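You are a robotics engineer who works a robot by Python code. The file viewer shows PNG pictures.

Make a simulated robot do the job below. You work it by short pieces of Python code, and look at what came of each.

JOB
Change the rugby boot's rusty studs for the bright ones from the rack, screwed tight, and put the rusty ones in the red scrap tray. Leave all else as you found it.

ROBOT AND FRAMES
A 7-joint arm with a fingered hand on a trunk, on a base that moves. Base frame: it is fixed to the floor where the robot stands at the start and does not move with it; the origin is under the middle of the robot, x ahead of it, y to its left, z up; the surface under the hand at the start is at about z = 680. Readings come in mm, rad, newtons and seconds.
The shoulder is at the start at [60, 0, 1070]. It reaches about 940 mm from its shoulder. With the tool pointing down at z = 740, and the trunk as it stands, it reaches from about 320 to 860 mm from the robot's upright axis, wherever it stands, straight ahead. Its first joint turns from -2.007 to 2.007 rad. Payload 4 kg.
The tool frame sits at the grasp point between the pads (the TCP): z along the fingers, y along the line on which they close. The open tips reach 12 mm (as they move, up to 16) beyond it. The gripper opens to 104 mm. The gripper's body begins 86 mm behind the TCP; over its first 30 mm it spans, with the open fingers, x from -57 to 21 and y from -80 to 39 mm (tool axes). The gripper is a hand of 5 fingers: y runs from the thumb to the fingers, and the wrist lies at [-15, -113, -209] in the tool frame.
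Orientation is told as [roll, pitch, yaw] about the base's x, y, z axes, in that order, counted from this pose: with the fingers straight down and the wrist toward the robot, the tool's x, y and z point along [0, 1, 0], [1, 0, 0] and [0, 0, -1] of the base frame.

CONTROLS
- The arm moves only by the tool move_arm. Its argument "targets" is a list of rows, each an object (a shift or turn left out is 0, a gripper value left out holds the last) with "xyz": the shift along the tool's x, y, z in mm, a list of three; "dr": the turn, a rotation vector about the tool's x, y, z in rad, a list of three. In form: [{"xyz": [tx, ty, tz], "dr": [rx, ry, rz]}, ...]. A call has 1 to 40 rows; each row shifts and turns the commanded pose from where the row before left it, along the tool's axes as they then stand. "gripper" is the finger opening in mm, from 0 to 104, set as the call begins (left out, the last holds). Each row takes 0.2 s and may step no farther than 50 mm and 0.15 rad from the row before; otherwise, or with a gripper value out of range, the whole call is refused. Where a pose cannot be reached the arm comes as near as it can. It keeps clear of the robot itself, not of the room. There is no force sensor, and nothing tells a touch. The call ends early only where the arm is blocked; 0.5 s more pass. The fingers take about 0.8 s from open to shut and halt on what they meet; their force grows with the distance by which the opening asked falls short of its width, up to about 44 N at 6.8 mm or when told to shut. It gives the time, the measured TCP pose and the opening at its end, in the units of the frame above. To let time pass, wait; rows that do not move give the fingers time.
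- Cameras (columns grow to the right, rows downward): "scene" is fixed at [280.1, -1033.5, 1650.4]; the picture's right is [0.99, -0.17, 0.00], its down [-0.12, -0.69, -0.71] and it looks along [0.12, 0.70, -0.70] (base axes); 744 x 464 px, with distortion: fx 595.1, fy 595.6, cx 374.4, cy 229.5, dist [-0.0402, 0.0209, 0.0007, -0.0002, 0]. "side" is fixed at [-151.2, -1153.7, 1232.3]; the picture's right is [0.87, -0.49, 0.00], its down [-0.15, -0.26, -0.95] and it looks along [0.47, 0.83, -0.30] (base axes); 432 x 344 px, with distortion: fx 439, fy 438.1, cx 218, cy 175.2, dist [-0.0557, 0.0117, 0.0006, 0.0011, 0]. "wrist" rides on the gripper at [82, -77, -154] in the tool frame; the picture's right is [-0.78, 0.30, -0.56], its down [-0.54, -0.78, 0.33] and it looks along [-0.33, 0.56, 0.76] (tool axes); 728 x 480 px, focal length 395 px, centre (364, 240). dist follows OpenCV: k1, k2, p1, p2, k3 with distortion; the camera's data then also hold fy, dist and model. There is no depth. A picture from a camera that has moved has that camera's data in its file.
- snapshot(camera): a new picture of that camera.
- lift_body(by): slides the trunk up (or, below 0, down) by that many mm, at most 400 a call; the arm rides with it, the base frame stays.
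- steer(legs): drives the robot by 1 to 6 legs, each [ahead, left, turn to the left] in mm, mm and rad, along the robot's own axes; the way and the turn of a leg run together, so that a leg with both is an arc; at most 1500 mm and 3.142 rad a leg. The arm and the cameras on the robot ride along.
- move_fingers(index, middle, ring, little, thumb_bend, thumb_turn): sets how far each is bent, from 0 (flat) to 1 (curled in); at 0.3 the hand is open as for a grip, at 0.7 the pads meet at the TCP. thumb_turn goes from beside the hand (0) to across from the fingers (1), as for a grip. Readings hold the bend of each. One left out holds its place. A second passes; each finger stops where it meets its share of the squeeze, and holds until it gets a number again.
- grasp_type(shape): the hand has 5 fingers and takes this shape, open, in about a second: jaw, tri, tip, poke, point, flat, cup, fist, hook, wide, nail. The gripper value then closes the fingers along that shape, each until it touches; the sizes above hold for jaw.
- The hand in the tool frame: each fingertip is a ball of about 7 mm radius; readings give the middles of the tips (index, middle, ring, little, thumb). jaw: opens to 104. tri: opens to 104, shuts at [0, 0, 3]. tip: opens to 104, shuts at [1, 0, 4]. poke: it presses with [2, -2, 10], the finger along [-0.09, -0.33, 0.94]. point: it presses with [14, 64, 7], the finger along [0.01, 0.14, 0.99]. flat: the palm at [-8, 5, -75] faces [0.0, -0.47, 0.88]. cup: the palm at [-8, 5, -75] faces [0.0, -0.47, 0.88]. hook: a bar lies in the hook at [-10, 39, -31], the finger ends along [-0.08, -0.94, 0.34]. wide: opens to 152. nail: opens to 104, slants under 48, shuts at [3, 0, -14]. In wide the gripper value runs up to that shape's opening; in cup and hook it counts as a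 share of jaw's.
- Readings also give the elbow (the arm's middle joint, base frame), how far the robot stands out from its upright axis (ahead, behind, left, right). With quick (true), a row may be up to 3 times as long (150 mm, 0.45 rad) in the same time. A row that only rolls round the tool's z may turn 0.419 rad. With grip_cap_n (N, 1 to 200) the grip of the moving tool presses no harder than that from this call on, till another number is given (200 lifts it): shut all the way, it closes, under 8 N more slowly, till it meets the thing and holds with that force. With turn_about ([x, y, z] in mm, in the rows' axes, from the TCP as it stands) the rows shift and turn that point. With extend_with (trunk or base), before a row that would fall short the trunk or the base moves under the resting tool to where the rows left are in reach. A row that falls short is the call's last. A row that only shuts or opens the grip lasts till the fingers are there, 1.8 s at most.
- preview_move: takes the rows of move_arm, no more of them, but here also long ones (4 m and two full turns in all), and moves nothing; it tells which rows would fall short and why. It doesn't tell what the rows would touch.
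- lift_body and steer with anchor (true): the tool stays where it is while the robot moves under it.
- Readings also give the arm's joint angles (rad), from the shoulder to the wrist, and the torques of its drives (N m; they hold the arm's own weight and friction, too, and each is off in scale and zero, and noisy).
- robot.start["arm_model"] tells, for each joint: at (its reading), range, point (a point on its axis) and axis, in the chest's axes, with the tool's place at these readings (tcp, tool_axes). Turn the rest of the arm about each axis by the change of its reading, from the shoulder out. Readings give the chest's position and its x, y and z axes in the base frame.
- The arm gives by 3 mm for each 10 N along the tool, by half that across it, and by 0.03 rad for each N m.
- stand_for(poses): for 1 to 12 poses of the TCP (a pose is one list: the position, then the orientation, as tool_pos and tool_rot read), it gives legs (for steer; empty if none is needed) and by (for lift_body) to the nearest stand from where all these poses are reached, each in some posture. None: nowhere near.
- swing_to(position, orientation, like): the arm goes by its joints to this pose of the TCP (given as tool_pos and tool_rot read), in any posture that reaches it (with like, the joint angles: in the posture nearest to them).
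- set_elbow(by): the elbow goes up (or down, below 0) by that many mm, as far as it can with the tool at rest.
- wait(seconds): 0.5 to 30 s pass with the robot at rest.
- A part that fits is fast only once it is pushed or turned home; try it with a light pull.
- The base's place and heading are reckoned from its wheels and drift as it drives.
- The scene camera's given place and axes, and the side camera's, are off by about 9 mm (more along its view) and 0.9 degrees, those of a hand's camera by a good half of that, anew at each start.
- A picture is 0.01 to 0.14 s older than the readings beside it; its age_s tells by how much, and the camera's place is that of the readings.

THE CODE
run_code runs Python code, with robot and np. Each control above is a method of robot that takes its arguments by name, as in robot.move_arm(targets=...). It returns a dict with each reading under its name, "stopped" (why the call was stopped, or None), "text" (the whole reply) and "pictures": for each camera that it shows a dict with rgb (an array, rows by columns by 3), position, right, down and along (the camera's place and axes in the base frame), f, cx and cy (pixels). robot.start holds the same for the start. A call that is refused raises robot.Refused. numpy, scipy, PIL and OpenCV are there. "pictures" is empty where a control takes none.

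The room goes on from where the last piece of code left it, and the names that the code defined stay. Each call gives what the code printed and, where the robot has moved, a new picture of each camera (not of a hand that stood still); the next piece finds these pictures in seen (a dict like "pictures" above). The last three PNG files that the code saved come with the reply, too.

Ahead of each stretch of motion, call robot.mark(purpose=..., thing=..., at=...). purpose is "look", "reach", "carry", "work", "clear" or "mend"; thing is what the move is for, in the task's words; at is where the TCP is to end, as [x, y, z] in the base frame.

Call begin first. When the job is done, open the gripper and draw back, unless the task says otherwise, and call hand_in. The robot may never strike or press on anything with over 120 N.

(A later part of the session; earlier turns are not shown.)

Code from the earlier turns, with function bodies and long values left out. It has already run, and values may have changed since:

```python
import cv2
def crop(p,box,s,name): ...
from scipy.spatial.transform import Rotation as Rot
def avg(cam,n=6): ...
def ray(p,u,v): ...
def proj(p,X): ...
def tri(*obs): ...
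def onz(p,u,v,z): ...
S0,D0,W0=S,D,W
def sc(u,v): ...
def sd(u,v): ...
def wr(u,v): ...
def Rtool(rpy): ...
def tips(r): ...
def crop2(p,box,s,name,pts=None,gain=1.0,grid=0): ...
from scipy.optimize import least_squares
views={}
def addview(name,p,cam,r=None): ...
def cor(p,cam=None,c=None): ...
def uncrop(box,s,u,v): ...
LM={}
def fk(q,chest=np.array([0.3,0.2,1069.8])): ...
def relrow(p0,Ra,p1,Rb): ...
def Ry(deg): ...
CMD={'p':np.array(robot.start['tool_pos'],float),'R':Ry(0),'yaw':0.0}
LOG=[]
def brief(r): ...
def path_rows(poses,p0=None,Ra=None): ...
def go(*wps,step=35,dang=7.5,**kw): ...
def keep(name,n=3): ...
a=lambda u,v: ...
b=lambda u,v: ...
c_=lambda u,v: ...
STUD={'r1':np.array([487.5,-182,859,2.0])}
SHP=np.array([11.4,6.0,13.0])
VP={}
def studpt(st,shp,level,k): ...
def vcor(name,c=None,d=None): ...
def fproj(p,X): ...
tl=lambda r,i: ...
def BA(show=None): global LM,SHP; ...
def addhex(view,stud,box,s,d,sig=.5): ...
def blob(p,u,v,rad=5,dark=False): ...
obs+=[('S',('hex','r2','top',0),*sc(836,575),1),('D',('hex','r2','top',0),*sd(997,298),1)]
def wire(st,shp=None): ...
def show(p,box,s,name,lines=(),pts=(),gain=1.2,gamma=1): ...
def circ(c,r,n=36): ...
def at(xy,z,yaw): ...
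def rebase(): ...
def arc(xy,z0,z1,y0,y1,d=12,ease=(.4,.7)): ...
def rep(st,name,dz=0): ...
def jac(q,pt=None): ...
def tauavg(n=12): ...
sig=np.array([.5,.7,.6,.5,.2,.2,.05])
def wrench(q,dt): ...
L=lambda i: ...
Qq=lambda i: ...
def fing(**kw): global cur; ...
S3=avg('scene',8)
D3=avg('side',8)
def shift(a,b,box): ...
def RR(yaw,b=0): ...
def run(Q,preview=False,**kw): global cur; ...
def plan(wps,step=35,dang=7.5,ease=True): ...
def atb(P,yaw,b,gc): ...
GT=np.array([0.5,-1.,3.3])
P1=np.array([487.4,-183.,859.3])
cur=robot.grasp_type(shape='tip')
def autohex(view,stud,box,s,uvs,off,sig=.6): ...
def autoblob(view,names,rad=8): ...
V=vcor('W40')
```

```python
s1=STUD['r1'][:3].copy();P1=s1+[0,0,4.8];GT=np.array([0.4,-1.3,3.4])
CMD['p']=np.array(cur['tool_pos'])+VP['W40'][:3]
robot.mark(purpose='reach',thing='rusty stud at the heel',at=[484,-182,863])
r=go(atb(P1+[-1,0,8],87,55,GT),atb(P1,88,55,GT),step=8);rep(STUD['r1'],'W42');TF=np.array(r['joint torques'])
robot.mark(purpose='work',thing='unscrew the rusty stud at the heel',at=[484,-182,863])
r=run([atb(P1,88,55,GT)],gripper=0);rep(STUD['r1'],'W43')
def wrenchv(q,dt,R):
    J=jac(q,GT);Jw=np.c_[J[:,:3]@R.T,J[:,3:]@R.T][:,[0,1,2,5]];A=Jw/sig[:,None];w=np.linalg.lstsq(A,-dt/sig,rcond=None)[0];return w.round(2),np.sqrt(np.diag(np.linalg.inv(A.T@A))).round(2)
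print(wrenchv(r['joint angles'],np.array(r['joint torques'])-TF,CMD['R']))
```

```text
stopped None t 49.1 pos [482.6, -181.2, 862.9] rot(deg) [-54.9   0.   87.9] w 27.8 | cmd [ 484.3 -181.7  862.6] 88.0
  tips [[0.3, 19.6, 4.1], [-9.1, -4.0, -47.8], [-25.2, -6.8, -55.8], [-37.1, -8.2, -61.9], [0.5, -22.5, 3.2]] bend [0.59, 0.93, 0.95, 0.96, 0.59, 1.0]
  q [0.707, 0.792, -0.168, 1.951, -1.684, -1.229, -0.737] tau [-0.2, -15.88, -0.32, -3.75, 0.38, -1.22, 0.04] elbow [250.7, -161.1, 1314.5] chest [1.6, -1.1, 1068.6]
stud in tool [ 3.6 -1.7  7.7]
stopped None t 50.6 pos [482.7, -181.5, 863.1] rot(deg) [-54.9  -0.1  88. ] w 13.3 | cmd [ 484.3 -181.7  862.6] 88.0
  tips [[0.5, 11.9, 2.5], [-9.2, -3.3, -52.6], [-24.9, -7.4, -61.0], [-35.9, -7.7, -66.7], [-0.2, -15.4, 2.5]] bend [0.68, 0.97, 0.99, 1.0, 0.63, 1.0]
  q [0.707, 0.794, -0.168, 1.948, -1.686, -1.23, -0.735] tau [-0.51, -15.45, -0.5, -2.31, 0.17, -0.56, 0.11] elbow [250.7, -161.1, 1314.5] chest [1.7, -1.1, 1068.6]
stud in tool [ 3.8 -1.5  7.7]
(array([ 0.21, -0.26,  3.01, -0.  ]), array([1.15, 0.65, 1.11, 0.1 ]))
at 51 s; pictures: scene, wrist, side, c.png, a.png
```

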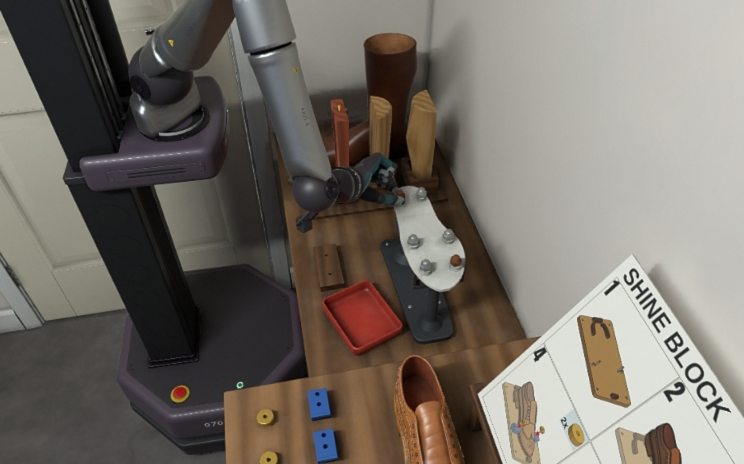

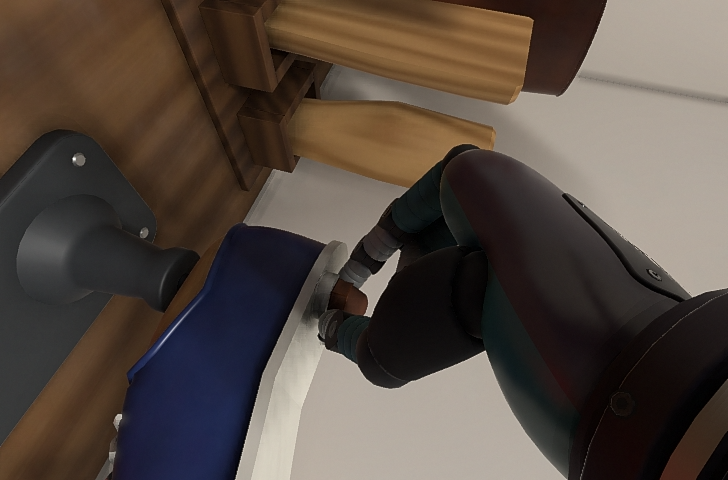

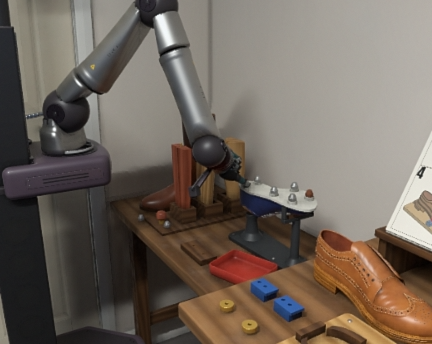

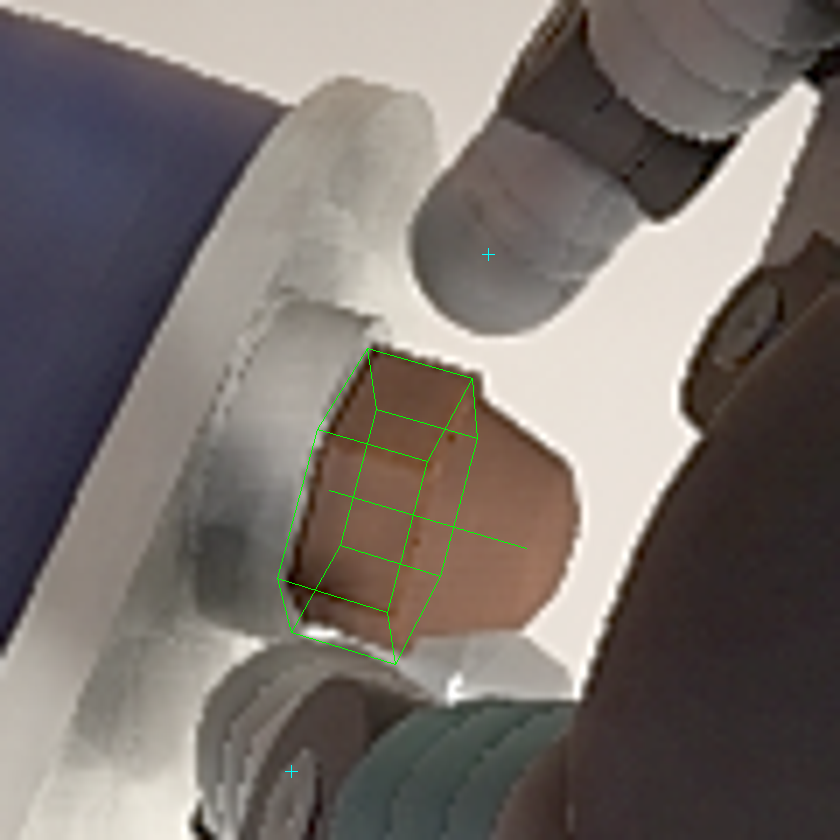

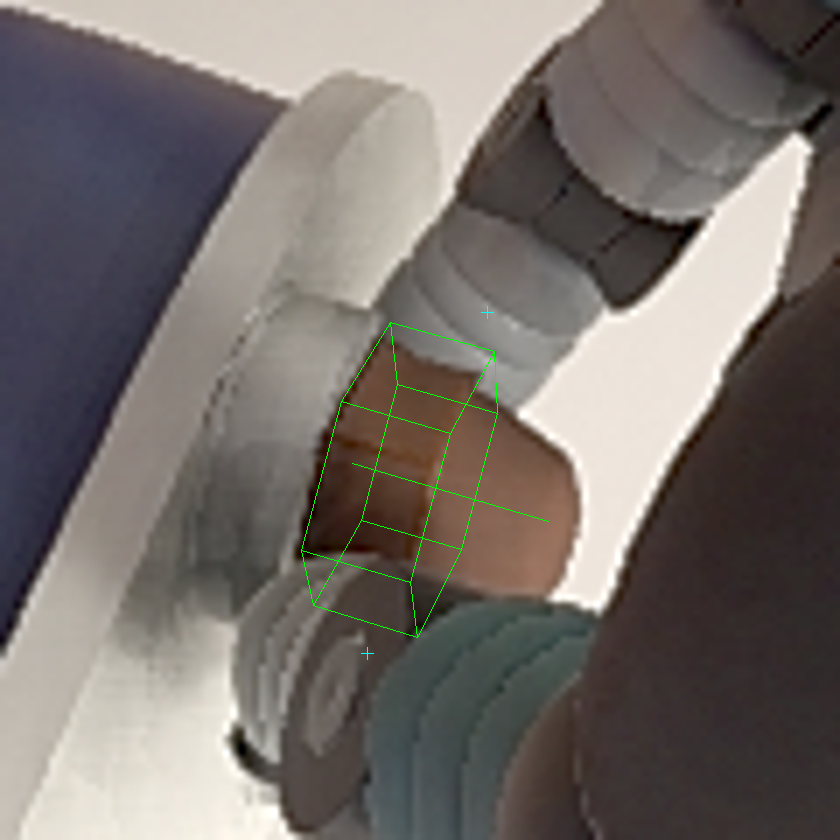

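```python
def sw(y0,y1,n,P,b=55,gc=None): return [atb(P,y0+(y1-y0)*(i+1)/n,b,GT if gc is None else gc) for i in range(n)]
Pq=P1+[1.5,0,0]
r=run(sw(88,102,3,Pq));rep(STUD['r1'],'W44');print(wrenchv(r['joint angles'],np.array(r['joint torques'])-TF,CMD['R']))
if r['gripper_width']>9:
    r=run(sw(102,116,3,Pq));rep(STUD['r1'],'W45');print(wrenchv(r['joint angles'],np.array(r['joint torques'])-TF,CMD['R']))
```

```text
stopped None t 51.8 pos [484.1, -184.2, 862.8] rot(deg) [-5.500e+01 -1.000e-01  1.017e+02] w 14.0 | cmd [ 485.5 -182.4  862.6] 102.0
  tips [[1.3, 13.1, 3.4], [-7.8, -2.0, -59.8], [-25.0, -4.0, -66.2], [-36.5, -4.9, -69.9], [2.5, -12.5, 1.0]] bend [0.66, 1.0, 1.0, 1.0, 0.63, 1.0]
  q [0.705, 0.86, -0.188, 1.777, -1.902, -1.37, -0.691] tau [-1.25, -15.88, 0.67, -2.64, -0.12, -1.39, 0.11] elbow [260.9, -173.3, 1296.3] chest [2.2, -0.9, 1068.9]
stud in tool [4.3 0.5 6.5]
(array([ 0.69, -2.5 ,  0.85,  0.01]), array([0.96, 0.7 , 1.01, 0.1 ]))
stopped None t 52.9 pos [485.4, -189.8, 863.2] rot(deg) [-55.1   0.5 115.3] w 18.3 | cmd [ 485.4 -183.   862.6] 116.0
  tips [[0.6, 16.7, 3.1], [-7.8, -2.0, -58.4], [-25.1, -3.9, -64.9], [-36.5, -4.9, -69.9], [4.8, -7.8, -0.1]] bend [0.63, 1.0, 1.0, 1.0, 0.64, 1.0]
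  q [0.693, 0.932, -0.197, 1.597, -2.08, -1.517, -0.681] tau [-3.41, -16.46, 1.69, -1.07, -0.87, -2.8, 0.07] elbow [276.1, -182.9, 1277.9] chest [3.0, -2.1, 1070.3]
stud in tool [3.9 5.5 7.7]
(array([ 4.02, -7.25, -1.59, -0.15]), array([0.81, 0.75, 0.95, 0.11]))
at 53 s; pictures: scene, wrist, side, b.png, c.png
```

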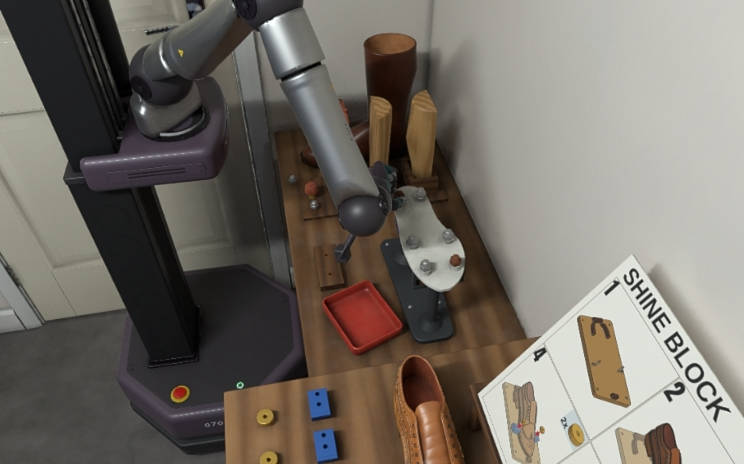

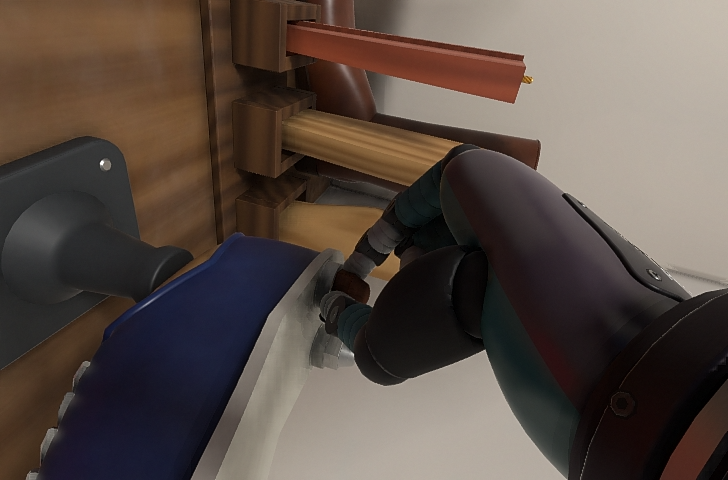

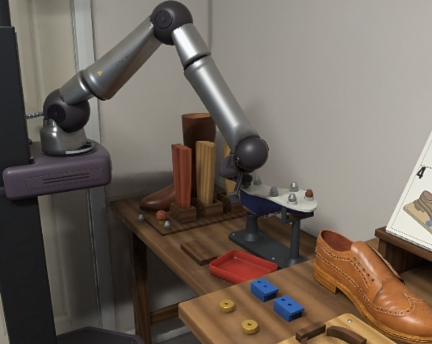

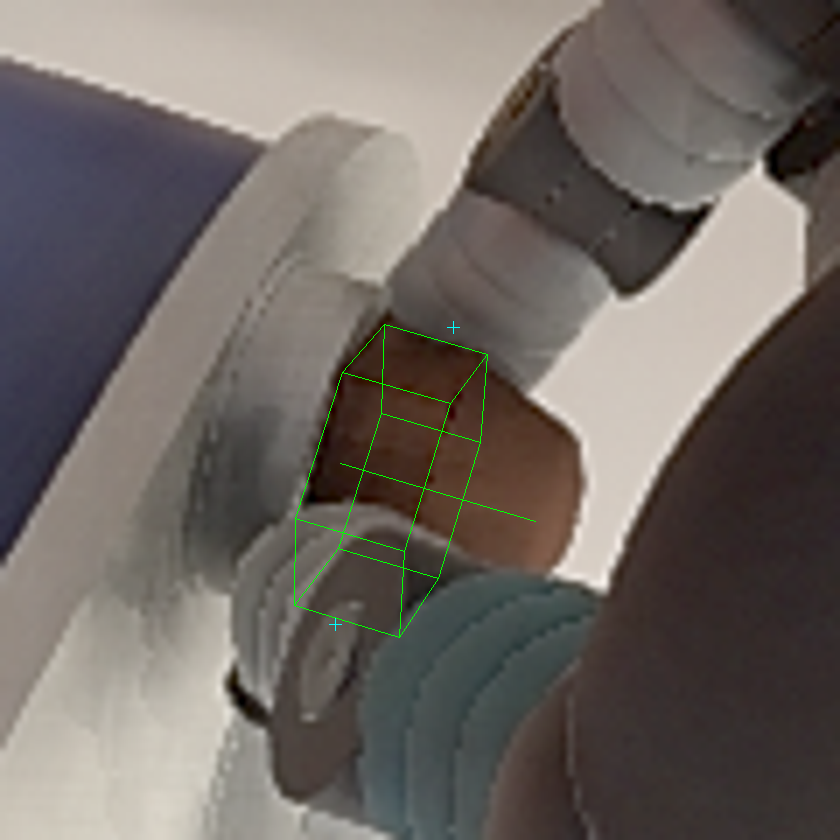

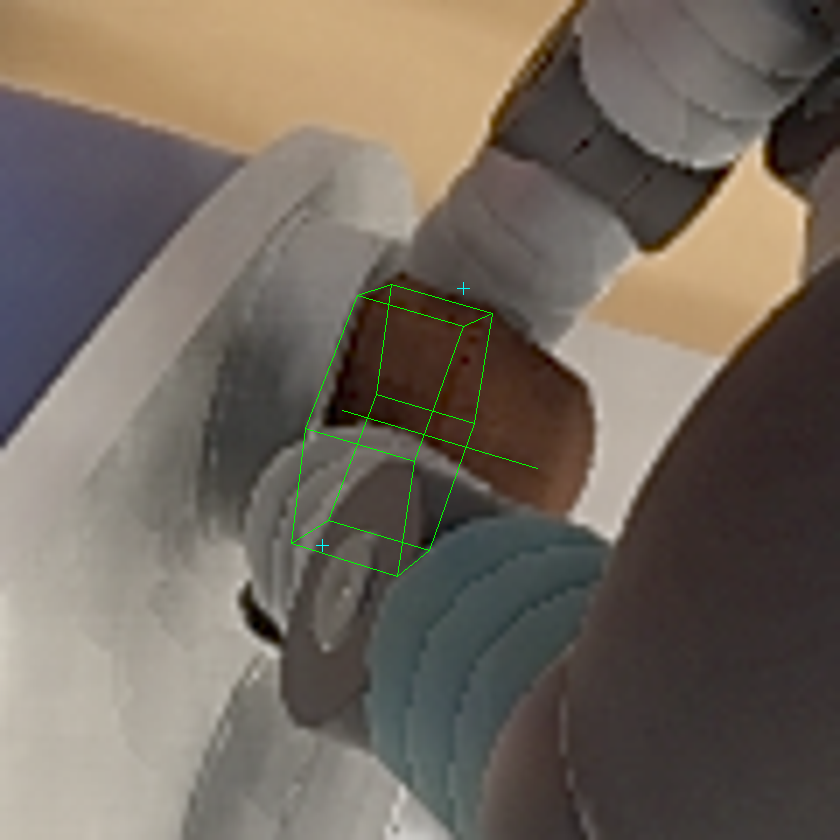

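```python
robot.mark(purpose='mend',thing='new grip on the rusty stud at the heel',at=[485,-183,864])
GT=np.array([0.5,-1.3,3.2])
r=run([(*CMD['p'],116,55),atb(P1+[0,0,8],117,53,GT)],gripper=28)
r=go(atb(P1+[0,0,24],128,40,GT),atb(P1+[0,0,22],160,6,GT),atb(P1+[0,0,12],166,0,GT),step=14)
CMD['p']=CMD['p']+0.7*(np.array(cur['tool_pos'])-CMD['p'])
keep('W46');V=vcor('W46')
show(V,(270,230,420,380),6,'a.png',wire(STUD['r1']),tips(cur),gamma=.8)
```

```text
stopped None t 54.4 pos [481.7, -185.0, 871.5] rot(deg) [-52.8   0.2 116.9] w 27.2 | cmd [ 484.2 -183.   870.7] 117.0
  tips [[0.1, 19.3, 4.2], [-7.8, -2.0, -58.4], [-25.1, -3.9, -64.9], [-36.5, -4.9, -69.9], [4.7, -13.7, -0.1]] bend [0.61, 1.0, 1.0, 1.0, 0.59, 1.0]
  q [0.684, 0.906, -0.192, 1.593, -2.124, -1.517, -0.634] tau [-1.36, -18.89, -0.06, -3.67, 0.29, -1.24, 0.1] elbow [274.9, -173.9, 1286.0] chest [2.0, -0.4, 1070.2]
stopped None t 57.1 pos [482.9, -183.5, 876.7] rot(deg) [ 2.000e-01 -1.000e-01  1.658e+02] w 30.2 | cmd [ 485.7 -182.3  875.6] 166.0
  tips [[0.0, 20.7, 3.5], [-8.8, -3.8, -46.5], [-25.3, -6.6, -55.9], [-37.3, -7.7, -61.7], [0.4, -22.2, 1.5]] bend [0.59, 0.93, 0.95, 0.97, 0.58, 1.0]
  q [0.012, 1.014, -0.613, 1.236, -2.808, -1.665, -0.379] tau [-0.69, -19.98, -3.53, -4.85, -0.4, -0.73, -0.02] elbow [358.9, -3.5, 1255.0] chest [2.6, -0.1, 1070.5]
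at 57 s; pictures: scene, wrist, side, a.png
```

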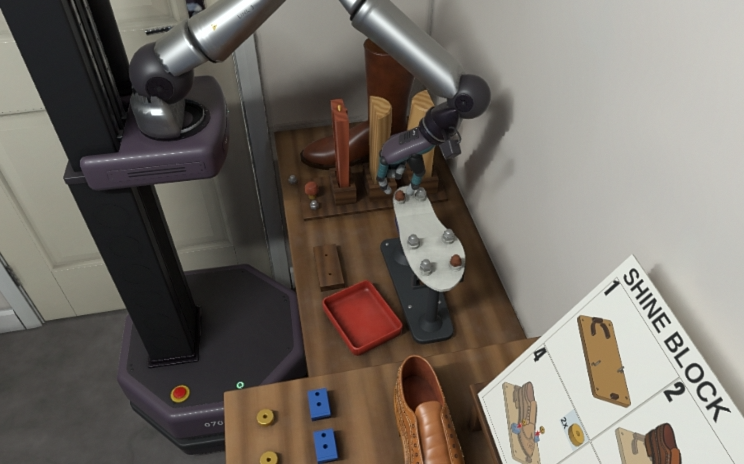

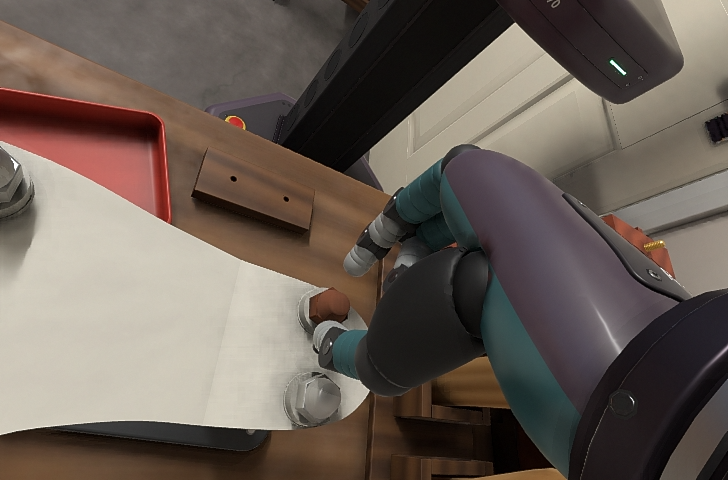

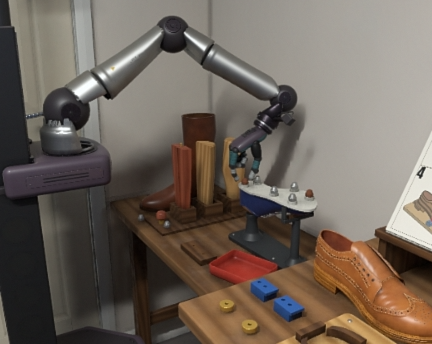

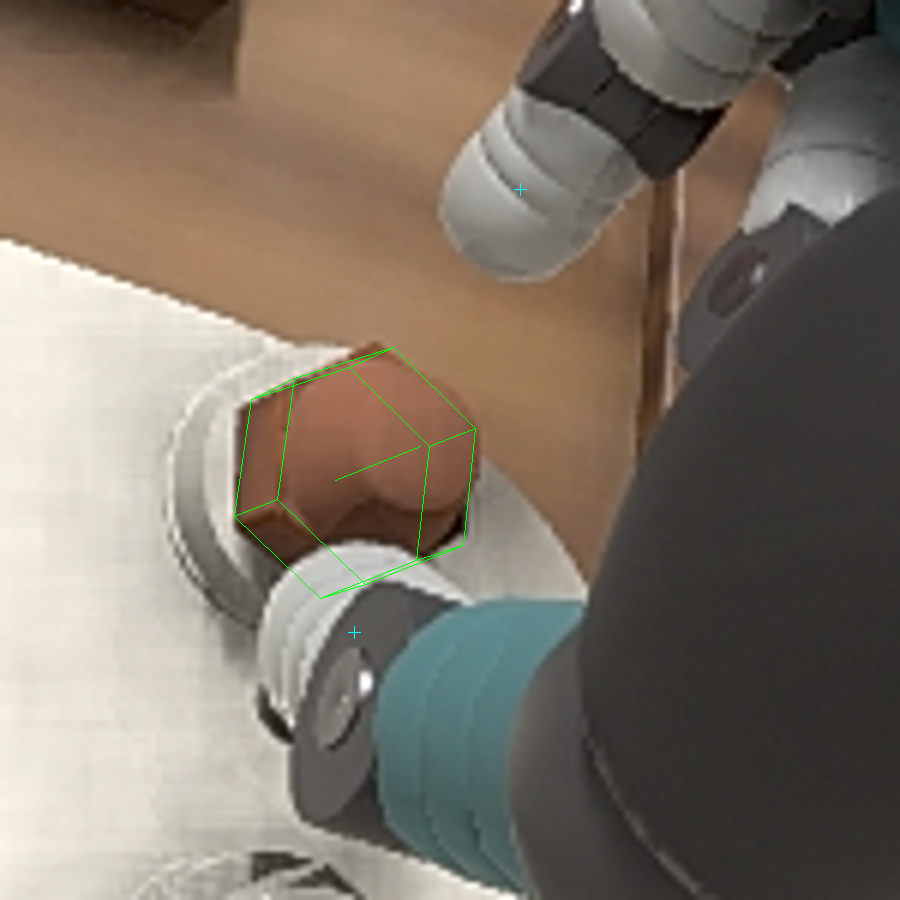

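```python
def fithex(V,st,box,s,uvs,shp=None,free=(0,1,3),off=(0,0)):
    shp=SHP if shp is None else shp;st=np.array(st,float);box=np.array(box);ks=[]
    for lv,uv in uvs:
        ks.append(min((np.linalg.norm((fproj(V,studpt(st,shp,lv,k))+.5-box)*s+off-uv),k) for k in range(6))[1])
    def f(x):
        t=st.copy();t[list(free)]=x
        return np.concatenate([((fproj(V,studpt(t,shp,lv,k))+.5-box)-np.array(uv)/s) for (lv,uv),k in zip(uvs,ks)])
    o=least_squares(f,st[list(free)]);t=st.copy();t[list(free)]=o.x;print('fit',t.round(1),'rms px',np.sqrt(np.mean(o.fun**2)).round(2));return t
h=fithex(V,STUD['r1'],(270,230),6,[('b',(236,410)),('b',(233,520)),('t',(380,342)),('t',(462,533))])
CMD['p']=np.array(cur['tool_pos'],float)
P1=np.array([h[0],h[1],860.3]);H1=h.copy()
robot.mark(purpose='reach',thing='rusty stud at the heel',at=[486,-183,864])
r=go(atb(P1,170,0,GT),step=6);rep(H1,'W47');TF=np.array(r['joint torques'])
robot.mark(purpose='work',thing='unscrew the rusty stud at the heel',at=[486,-190,864])
r=run([atb(P1,170,0,GT)],gripper=0);rep(H1,'W48')
print(wrench(r['joint angles'],np.array(r['joint torques'])-TF))
```

```text
fit [ 486.7 -183.8  855.6    7.1] rms px 0.5
stopped None t 58.2 pos [487.2, -182.4, 862.5] rot(deg) [ 2.0e-01 -1.0e-01  1.7e+02] w 30.2 | cmd [ 485.5 -183.   863.5] 170.0
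  tips [[0.0, 20.7, 3.5], [-8.8, -3.8, -46.5], [-25.3, -6.6, -55.9], [-37.3, -7.7, -61.7], [0.4, -22.2, 1.5]] bend [0.59, 0.93, 0.95, 0.97, 0.58, 1.0]
  q [-0.063, 1.079, -0.728, 1.234, -2.742, -1.653, -0.483] tau [-0.73, -20.04, -4.52, -4.85, -0.44, -0.87, -0.02] elbow [367.3, 16.7, 1235.0] chest [2.6, -0.1, 1070.6]
stud in tool [1.4 0.2 6.9]
stopped None t 59.4 pos [487.0, -183.0, 863.5] rot(deg) [  0.2  -0.2 170. ] w 14.7 | cmd [ 485.5 -183.   863.5] 170.0
  tips [[-0.1, 13.1, 3.7], [-8.5, -3.9, -48.2], [-24.7, -7.2, -57.5], [-35.8, -7.9, -62.8], [0.5, -15.6, 3.1]] bend [0.64, 0.94, 0.96, 0.97, 0.63, 1.0]
  q [-0.063, 1.079, -0.728, 1.234, -2.744, -1.655, -0.483] tau [-0.32, -19.11, -3.86, -5.16, -0.2, -0.52, -0.02] elbow [367.2, 19.6, 1236.3] chest [2.3, -0.1, 1070.7]
stud in tool [0.8 0.1 7.9]
(array([-0.17,  0.97, -2.36, -0.04]), array([0.61, 0.74, 1.11, 0.07]))
at 59 s; pictures: scene, wrist, side, b.png, c.png
```

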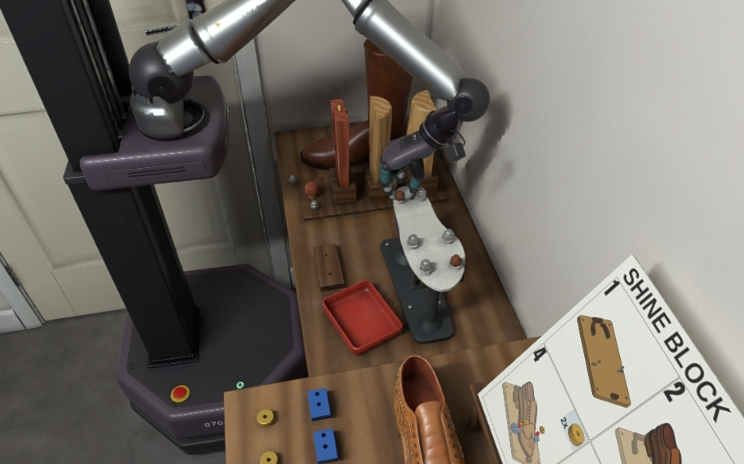

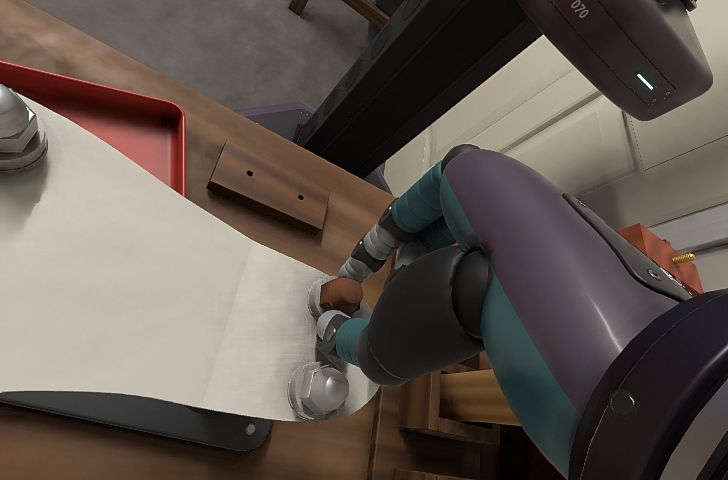

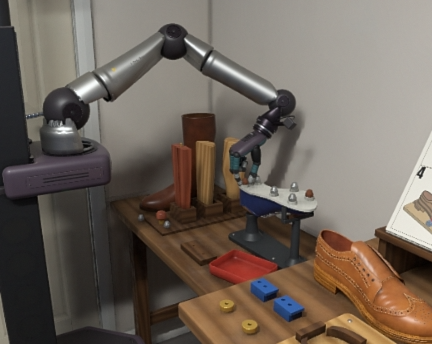

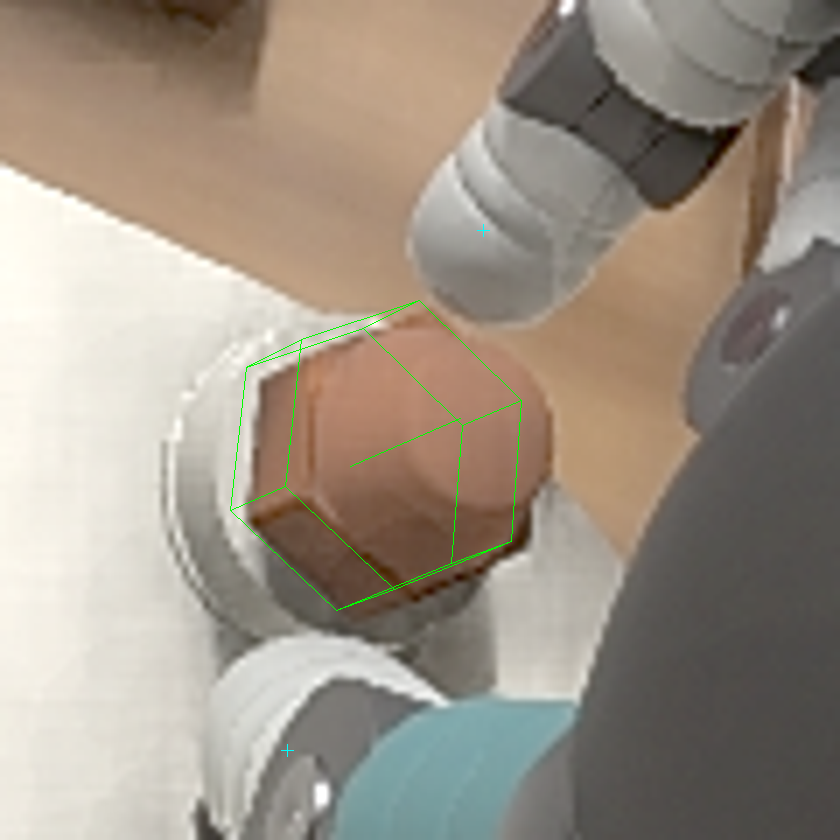

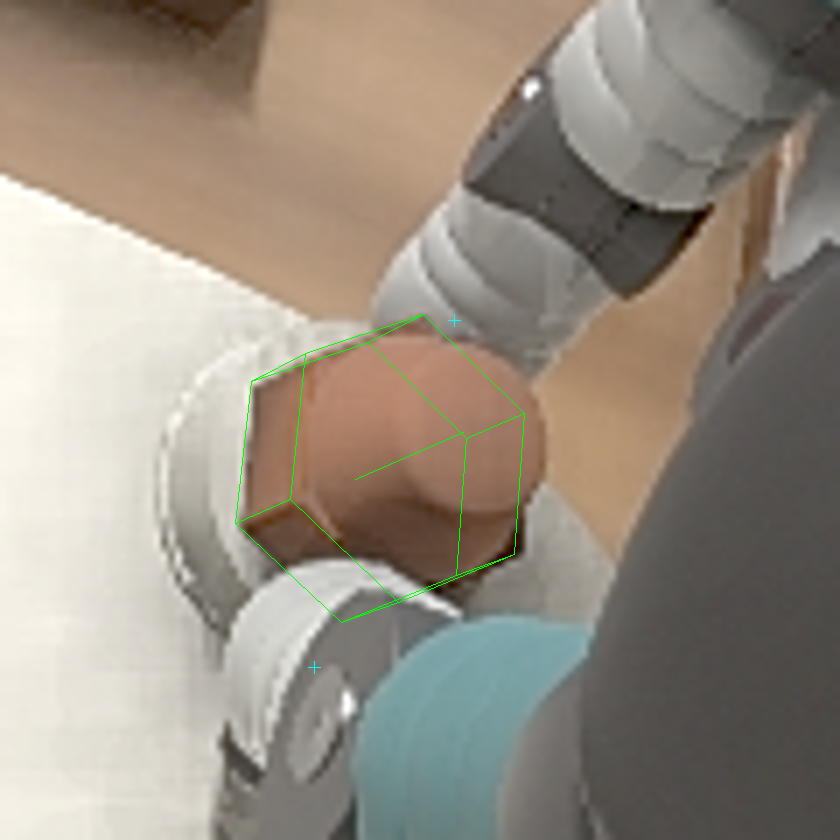

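```python
def push(dx,yaw,name,P=None,n=2):
    P=P1 if P is None else P
    tgt=np.array(atb(P,yaw,0,GT-[dx,0,0]));c0=np.array([*CMD['p'],CMD['yaw'],0])
    r=run([c0+(tgt-c0)*(i+1)/n for i in range(n)]);rep(H1,name);w=wrench(r['joint angles'],np.array(r['joint torques'])-TF)[0];print('wrench',w);return r,w
r,w=push(6,174,'W49')
if w[0]<-6 and r['gripper_width']>9:
    r,w2=push(10,176,'W51')
```

```text
stopped None t 60.5 pos [486.2, -184.1, 864.1] rot(deg) [ -0.2  -0.2 173.9] w 14.3 | cmd [ 484.9 -189.1  863.5] 174.0
  tips [[0.4, 14.1, 3.9], [-9.6, -2.9, -50.0], [-25.5, -4.9, -57.7], [-35.9, -7.9, -63.7], [0.0, -14.6, 2.2]] bend [0.63, 0.95, 0.97, 0.98, 0.64, 1.0]
  q [-0.105, 1.105, -0.808, 1.239, -2.714, -1.655, -0.579] tau [1.5, -19.17, -6.68, -5.07, -1.3, 0.64, 0.12] elbow [370.2, 31.5, 1225.5] chest [1.5, 1.7, 1069.4]
stud in tool [-0.4 -0.5  8.5]
wrench [-6.35  2.21 -2.59  0.07]
stopped None t 61.5 pos [486.0, -191.0, 863.7] rot(deg) [  0.2  -0.2 176. ] w 12.1 | cmd [ 484.8 -193.2  863.5] 176.0
  tips [[4.9, 8.9, 2.4], [-8.6, -2.9, -52.2], [-24.5, -6.1, -60.0], [-36.5, -6.9, -66.2], [-0.2, -12.9, 1.7]] bend [0.7, 0.96, 0.98, 0.99, 0.65, 1.0]
  q [-0.134, 1.133, -0.874, 1.241, -2.684, -1.653, -0.644] tau [-0.87, -18.78, -4.04, -3.76, -0.22, -1.11, -0.1] elbow [373.2, 43.9, 1220.6] chest [1.5, 1.9, 1069.7]
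stud in tool [-7.3 -0.2  8.1]
wrench [ 0.98 -1.75 -2.37  0.04]
at 62 s; pictures: scene, wrist, side, a.png, b.png
```

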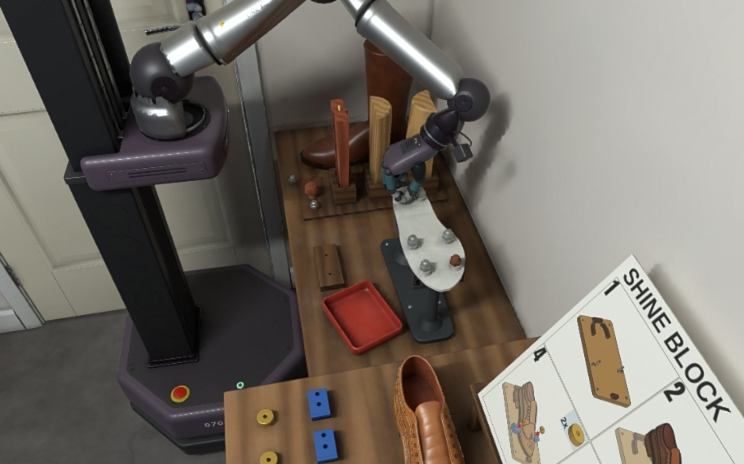

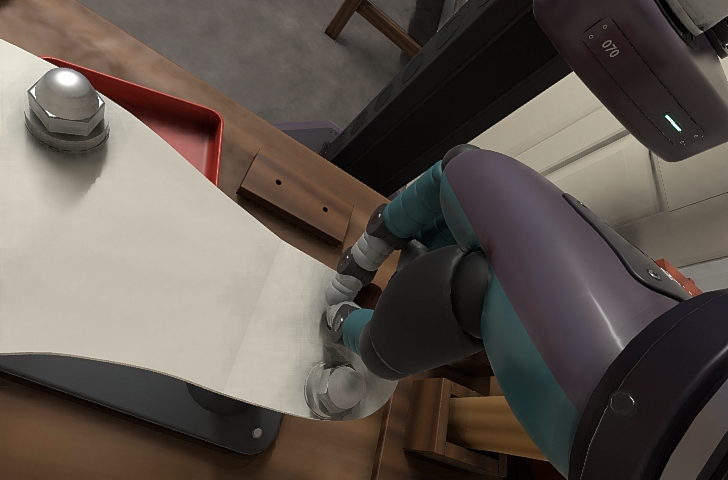

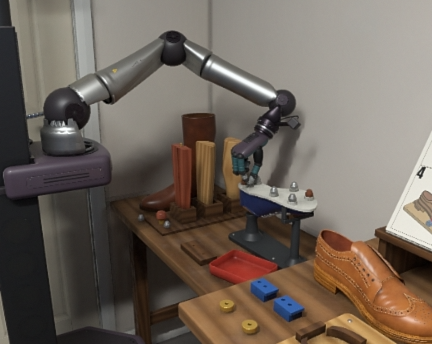

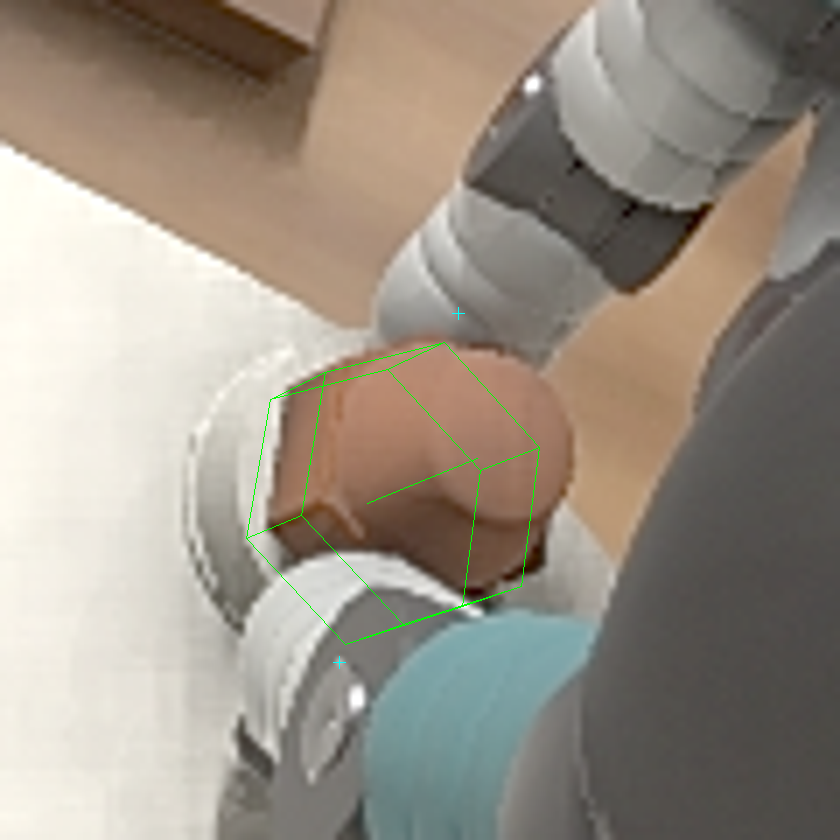

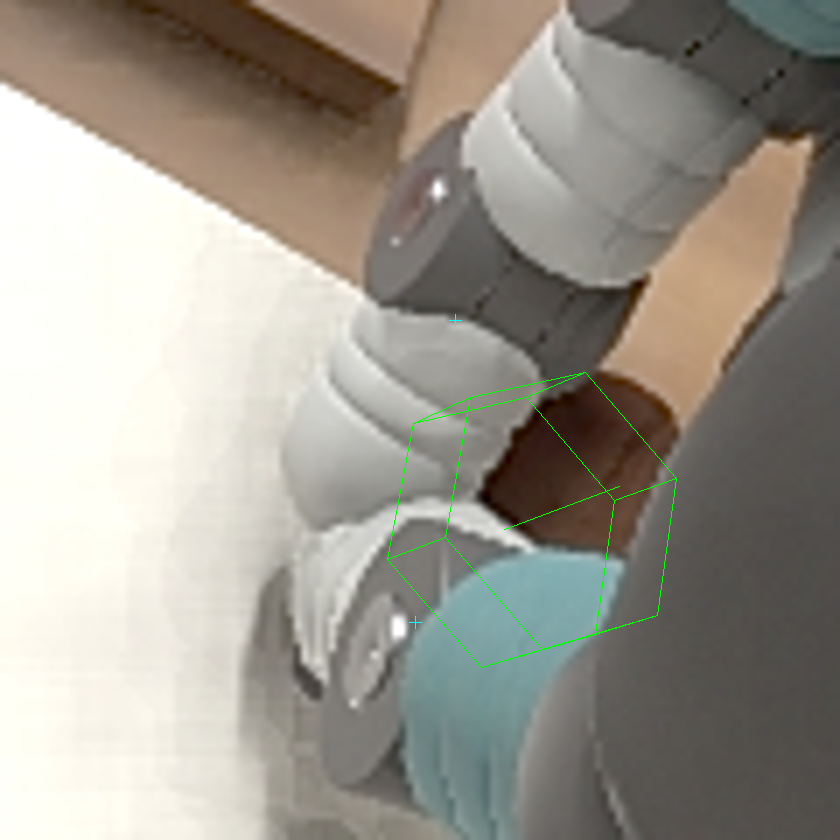

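```python
robot.mark(purpose='mend',thing='new grip on the rusty stud at the heel',at=[486,-183,880])
r=run([(*CMD['p'],176),atb(P1+[0,-6,6],174,0,GT),atb(P1+[0,-2,14],168,0,GT),atb(P1+[0,0,16],158,0,GT),atb(P1+[0,0,16],150,0,GT)],gripper=28)
keep('W52');V=vcor('W52')
show(V,(285,260,375,350),10,'a.png',wire(H1),gamma=.8)
```

```text
Traceback (most recent call last):
  File "code41", line 3, in <module>
    r=run([(*CMD['p'],176),atb(P1+[0,-6,6],174,0,GT),atb(P1+[0,-2,14],168,0,GT),atb(P1+[0,0,16],158,0,GT),atb(P1+[0,0,16],150,0,GT)],gripper=28)
  File "code34", line 10, in run
    r=robot.move_arm(targets=rows,**kw);cur=r
Refused: row 4 steps farther than a row can; nothing moved
at 62 s; pictures: scene, wrist, side
```

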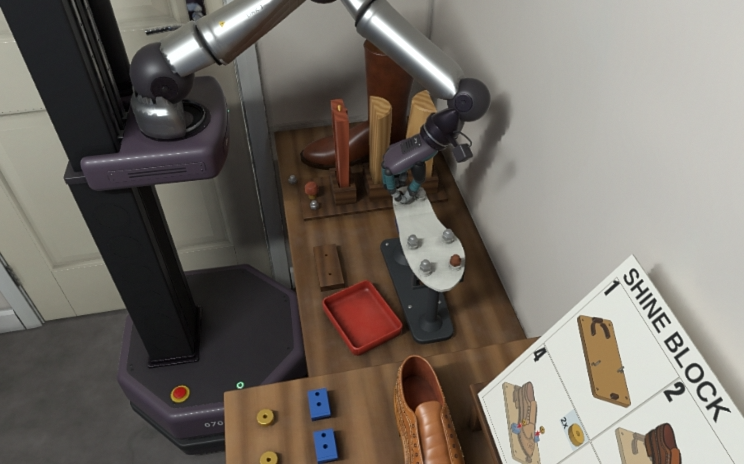

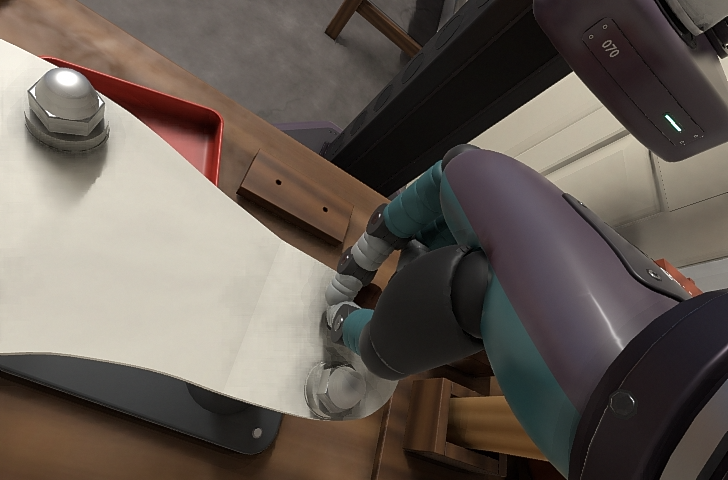

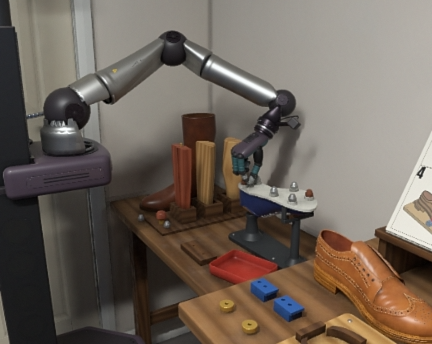

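```python
r=run([(*CMD['p'],176),atb(P1+[0,-6,6],174,0,GT),atb(P1+[0,-2,14],167,0,GT),atb(P1+[0,0,16],159,0,GT),atb(P1+[0,0,16],151,0,GT)],gripper=28)
keep('W52');V=vcor('W52')
show(V,(285,260,375,350),10,'a.png',wire(H1),gamma=.8)
```

```text
stopped None t 64.0 pos [486.7, -180.5, 878.7] rot(deg) [ 1.00e-01 -2.00e-01  1.51e+02] w 28.2 | cmd [ 485.8 -182.7  879.5] 151.0
  tips [[-0.4, 20.4, 3.9], [-9.1, -3.5, -47.3], [-24.9, -7.6, -55.4], [-37.5, -8.4, -62.4], [-0.3, -21.3, 3.1]] bend [0.58, 0.93, 0.95, 0.96, 0.58, 1.0]
  q [-0.058, 1.126, -0.887, 1.203, -2.489, -1.801, -0.316] tau [-0.22, -20.7, -4.06, -4.15, -0.2, -0.9, 0.06] elbow [377.0, 17.7, 1220.1] chest [1.6, 0.6, 1070.0]
at 64 s; pictures: scene, wrist, side, a.png
```

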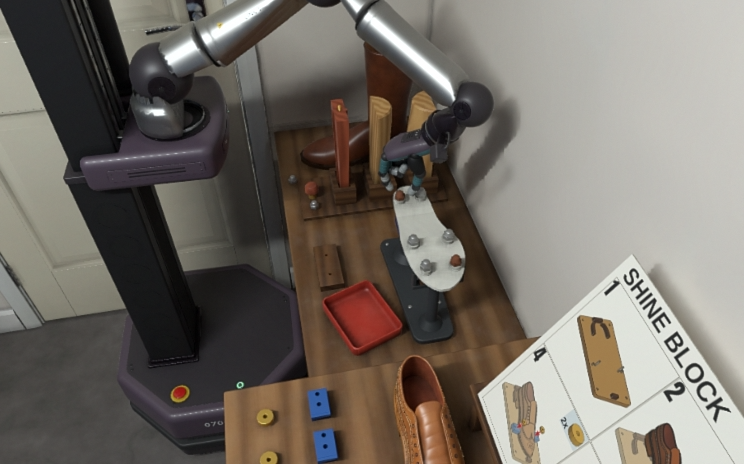

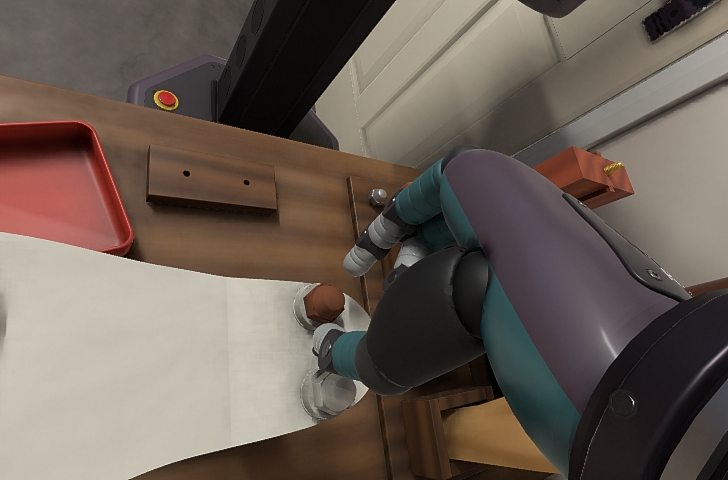

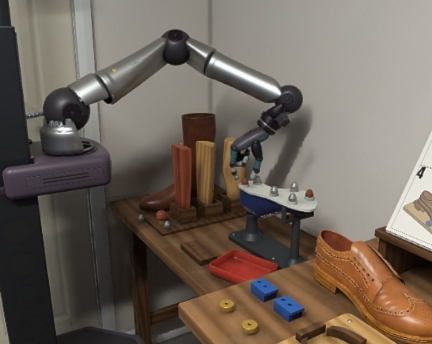

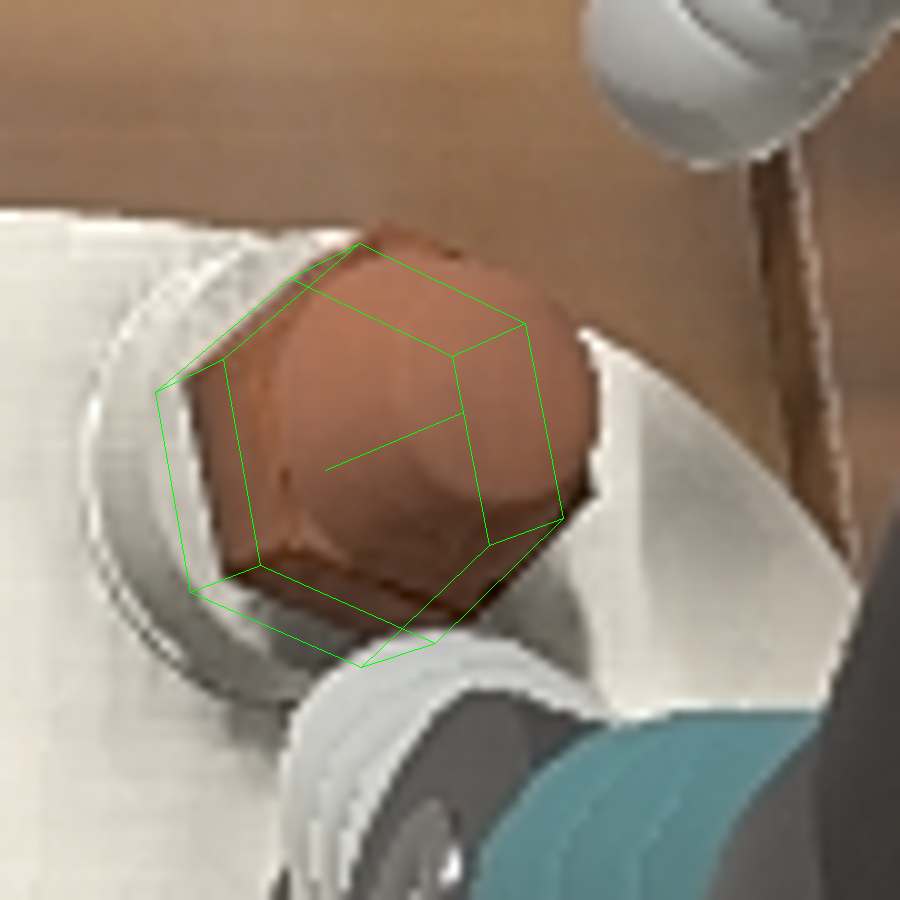

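```python
H1=fithex(V,H1,(285,260),10,[('b',(186,380)),('b',(223,580)),('t',(385,226)),('t',(596,492)),('t',(470,620))],off=(30,-18))
P1=np.array([486.8,-183.3,860.3]);H1[:2]=P1[:2]
def fwd(yaw): return np.array([np.sin(np.radians(yaw)),-np.cos(np.radians(yaw)),0])   # where leaned fingers point
robot.mark(purpose='reach',thing='rusty stud at the heel',at=[486,-181,863])
Q=plan([atb(P1+[0,0,24],120,15,GT),atb(P1+[0,0,24],45,55,GT),atb(P1+[0,0,12]+2*fwd(33),33,60,GT)],dang=8)
run(list(Q)+list(plan([atb(P1,33,60,GT)])[-1:]),preview=True) if False else None
r=run(Q)
keep('W53');V=vcor('W53')
show(V,(270,230,400,360),7,'a.png',wire(H1),tips(cur),gamma=.7)
```

```text
fit [ 485.7 -181.9  855.6    8.9] rms px 0.16
stopped None t 68.2 pos [489.7, -181.3, 873.7] rot(deg) [-59.8   0.2  33.2] w 28.2 | cmd [ 487.6 -182.2  874.3] 33.0
  tips [[-0.4, 20.4, 3.9], [-9.1, -3.5, -47.3], [-24.9, -7.6, -55.4], [-37.5, -8.4, -62.4], [-0.3, -21.3, 3.1]] bend [0.58, 0.93, 0.95, 0.96, 0.58, 1.0]
  q [-0.216, 0.829, -0.634, 2.354, -0.166, -1.124, -0.735] tau [-0.93, -13.19, -2.7, -2.26, 0.6, -1.06, 0.02] elbow [310.4, 55.2, 1305.4] chest [1.4, 0.5, 1070.5]
at 68 s; pictures: scene, wrist, side, a.png
```

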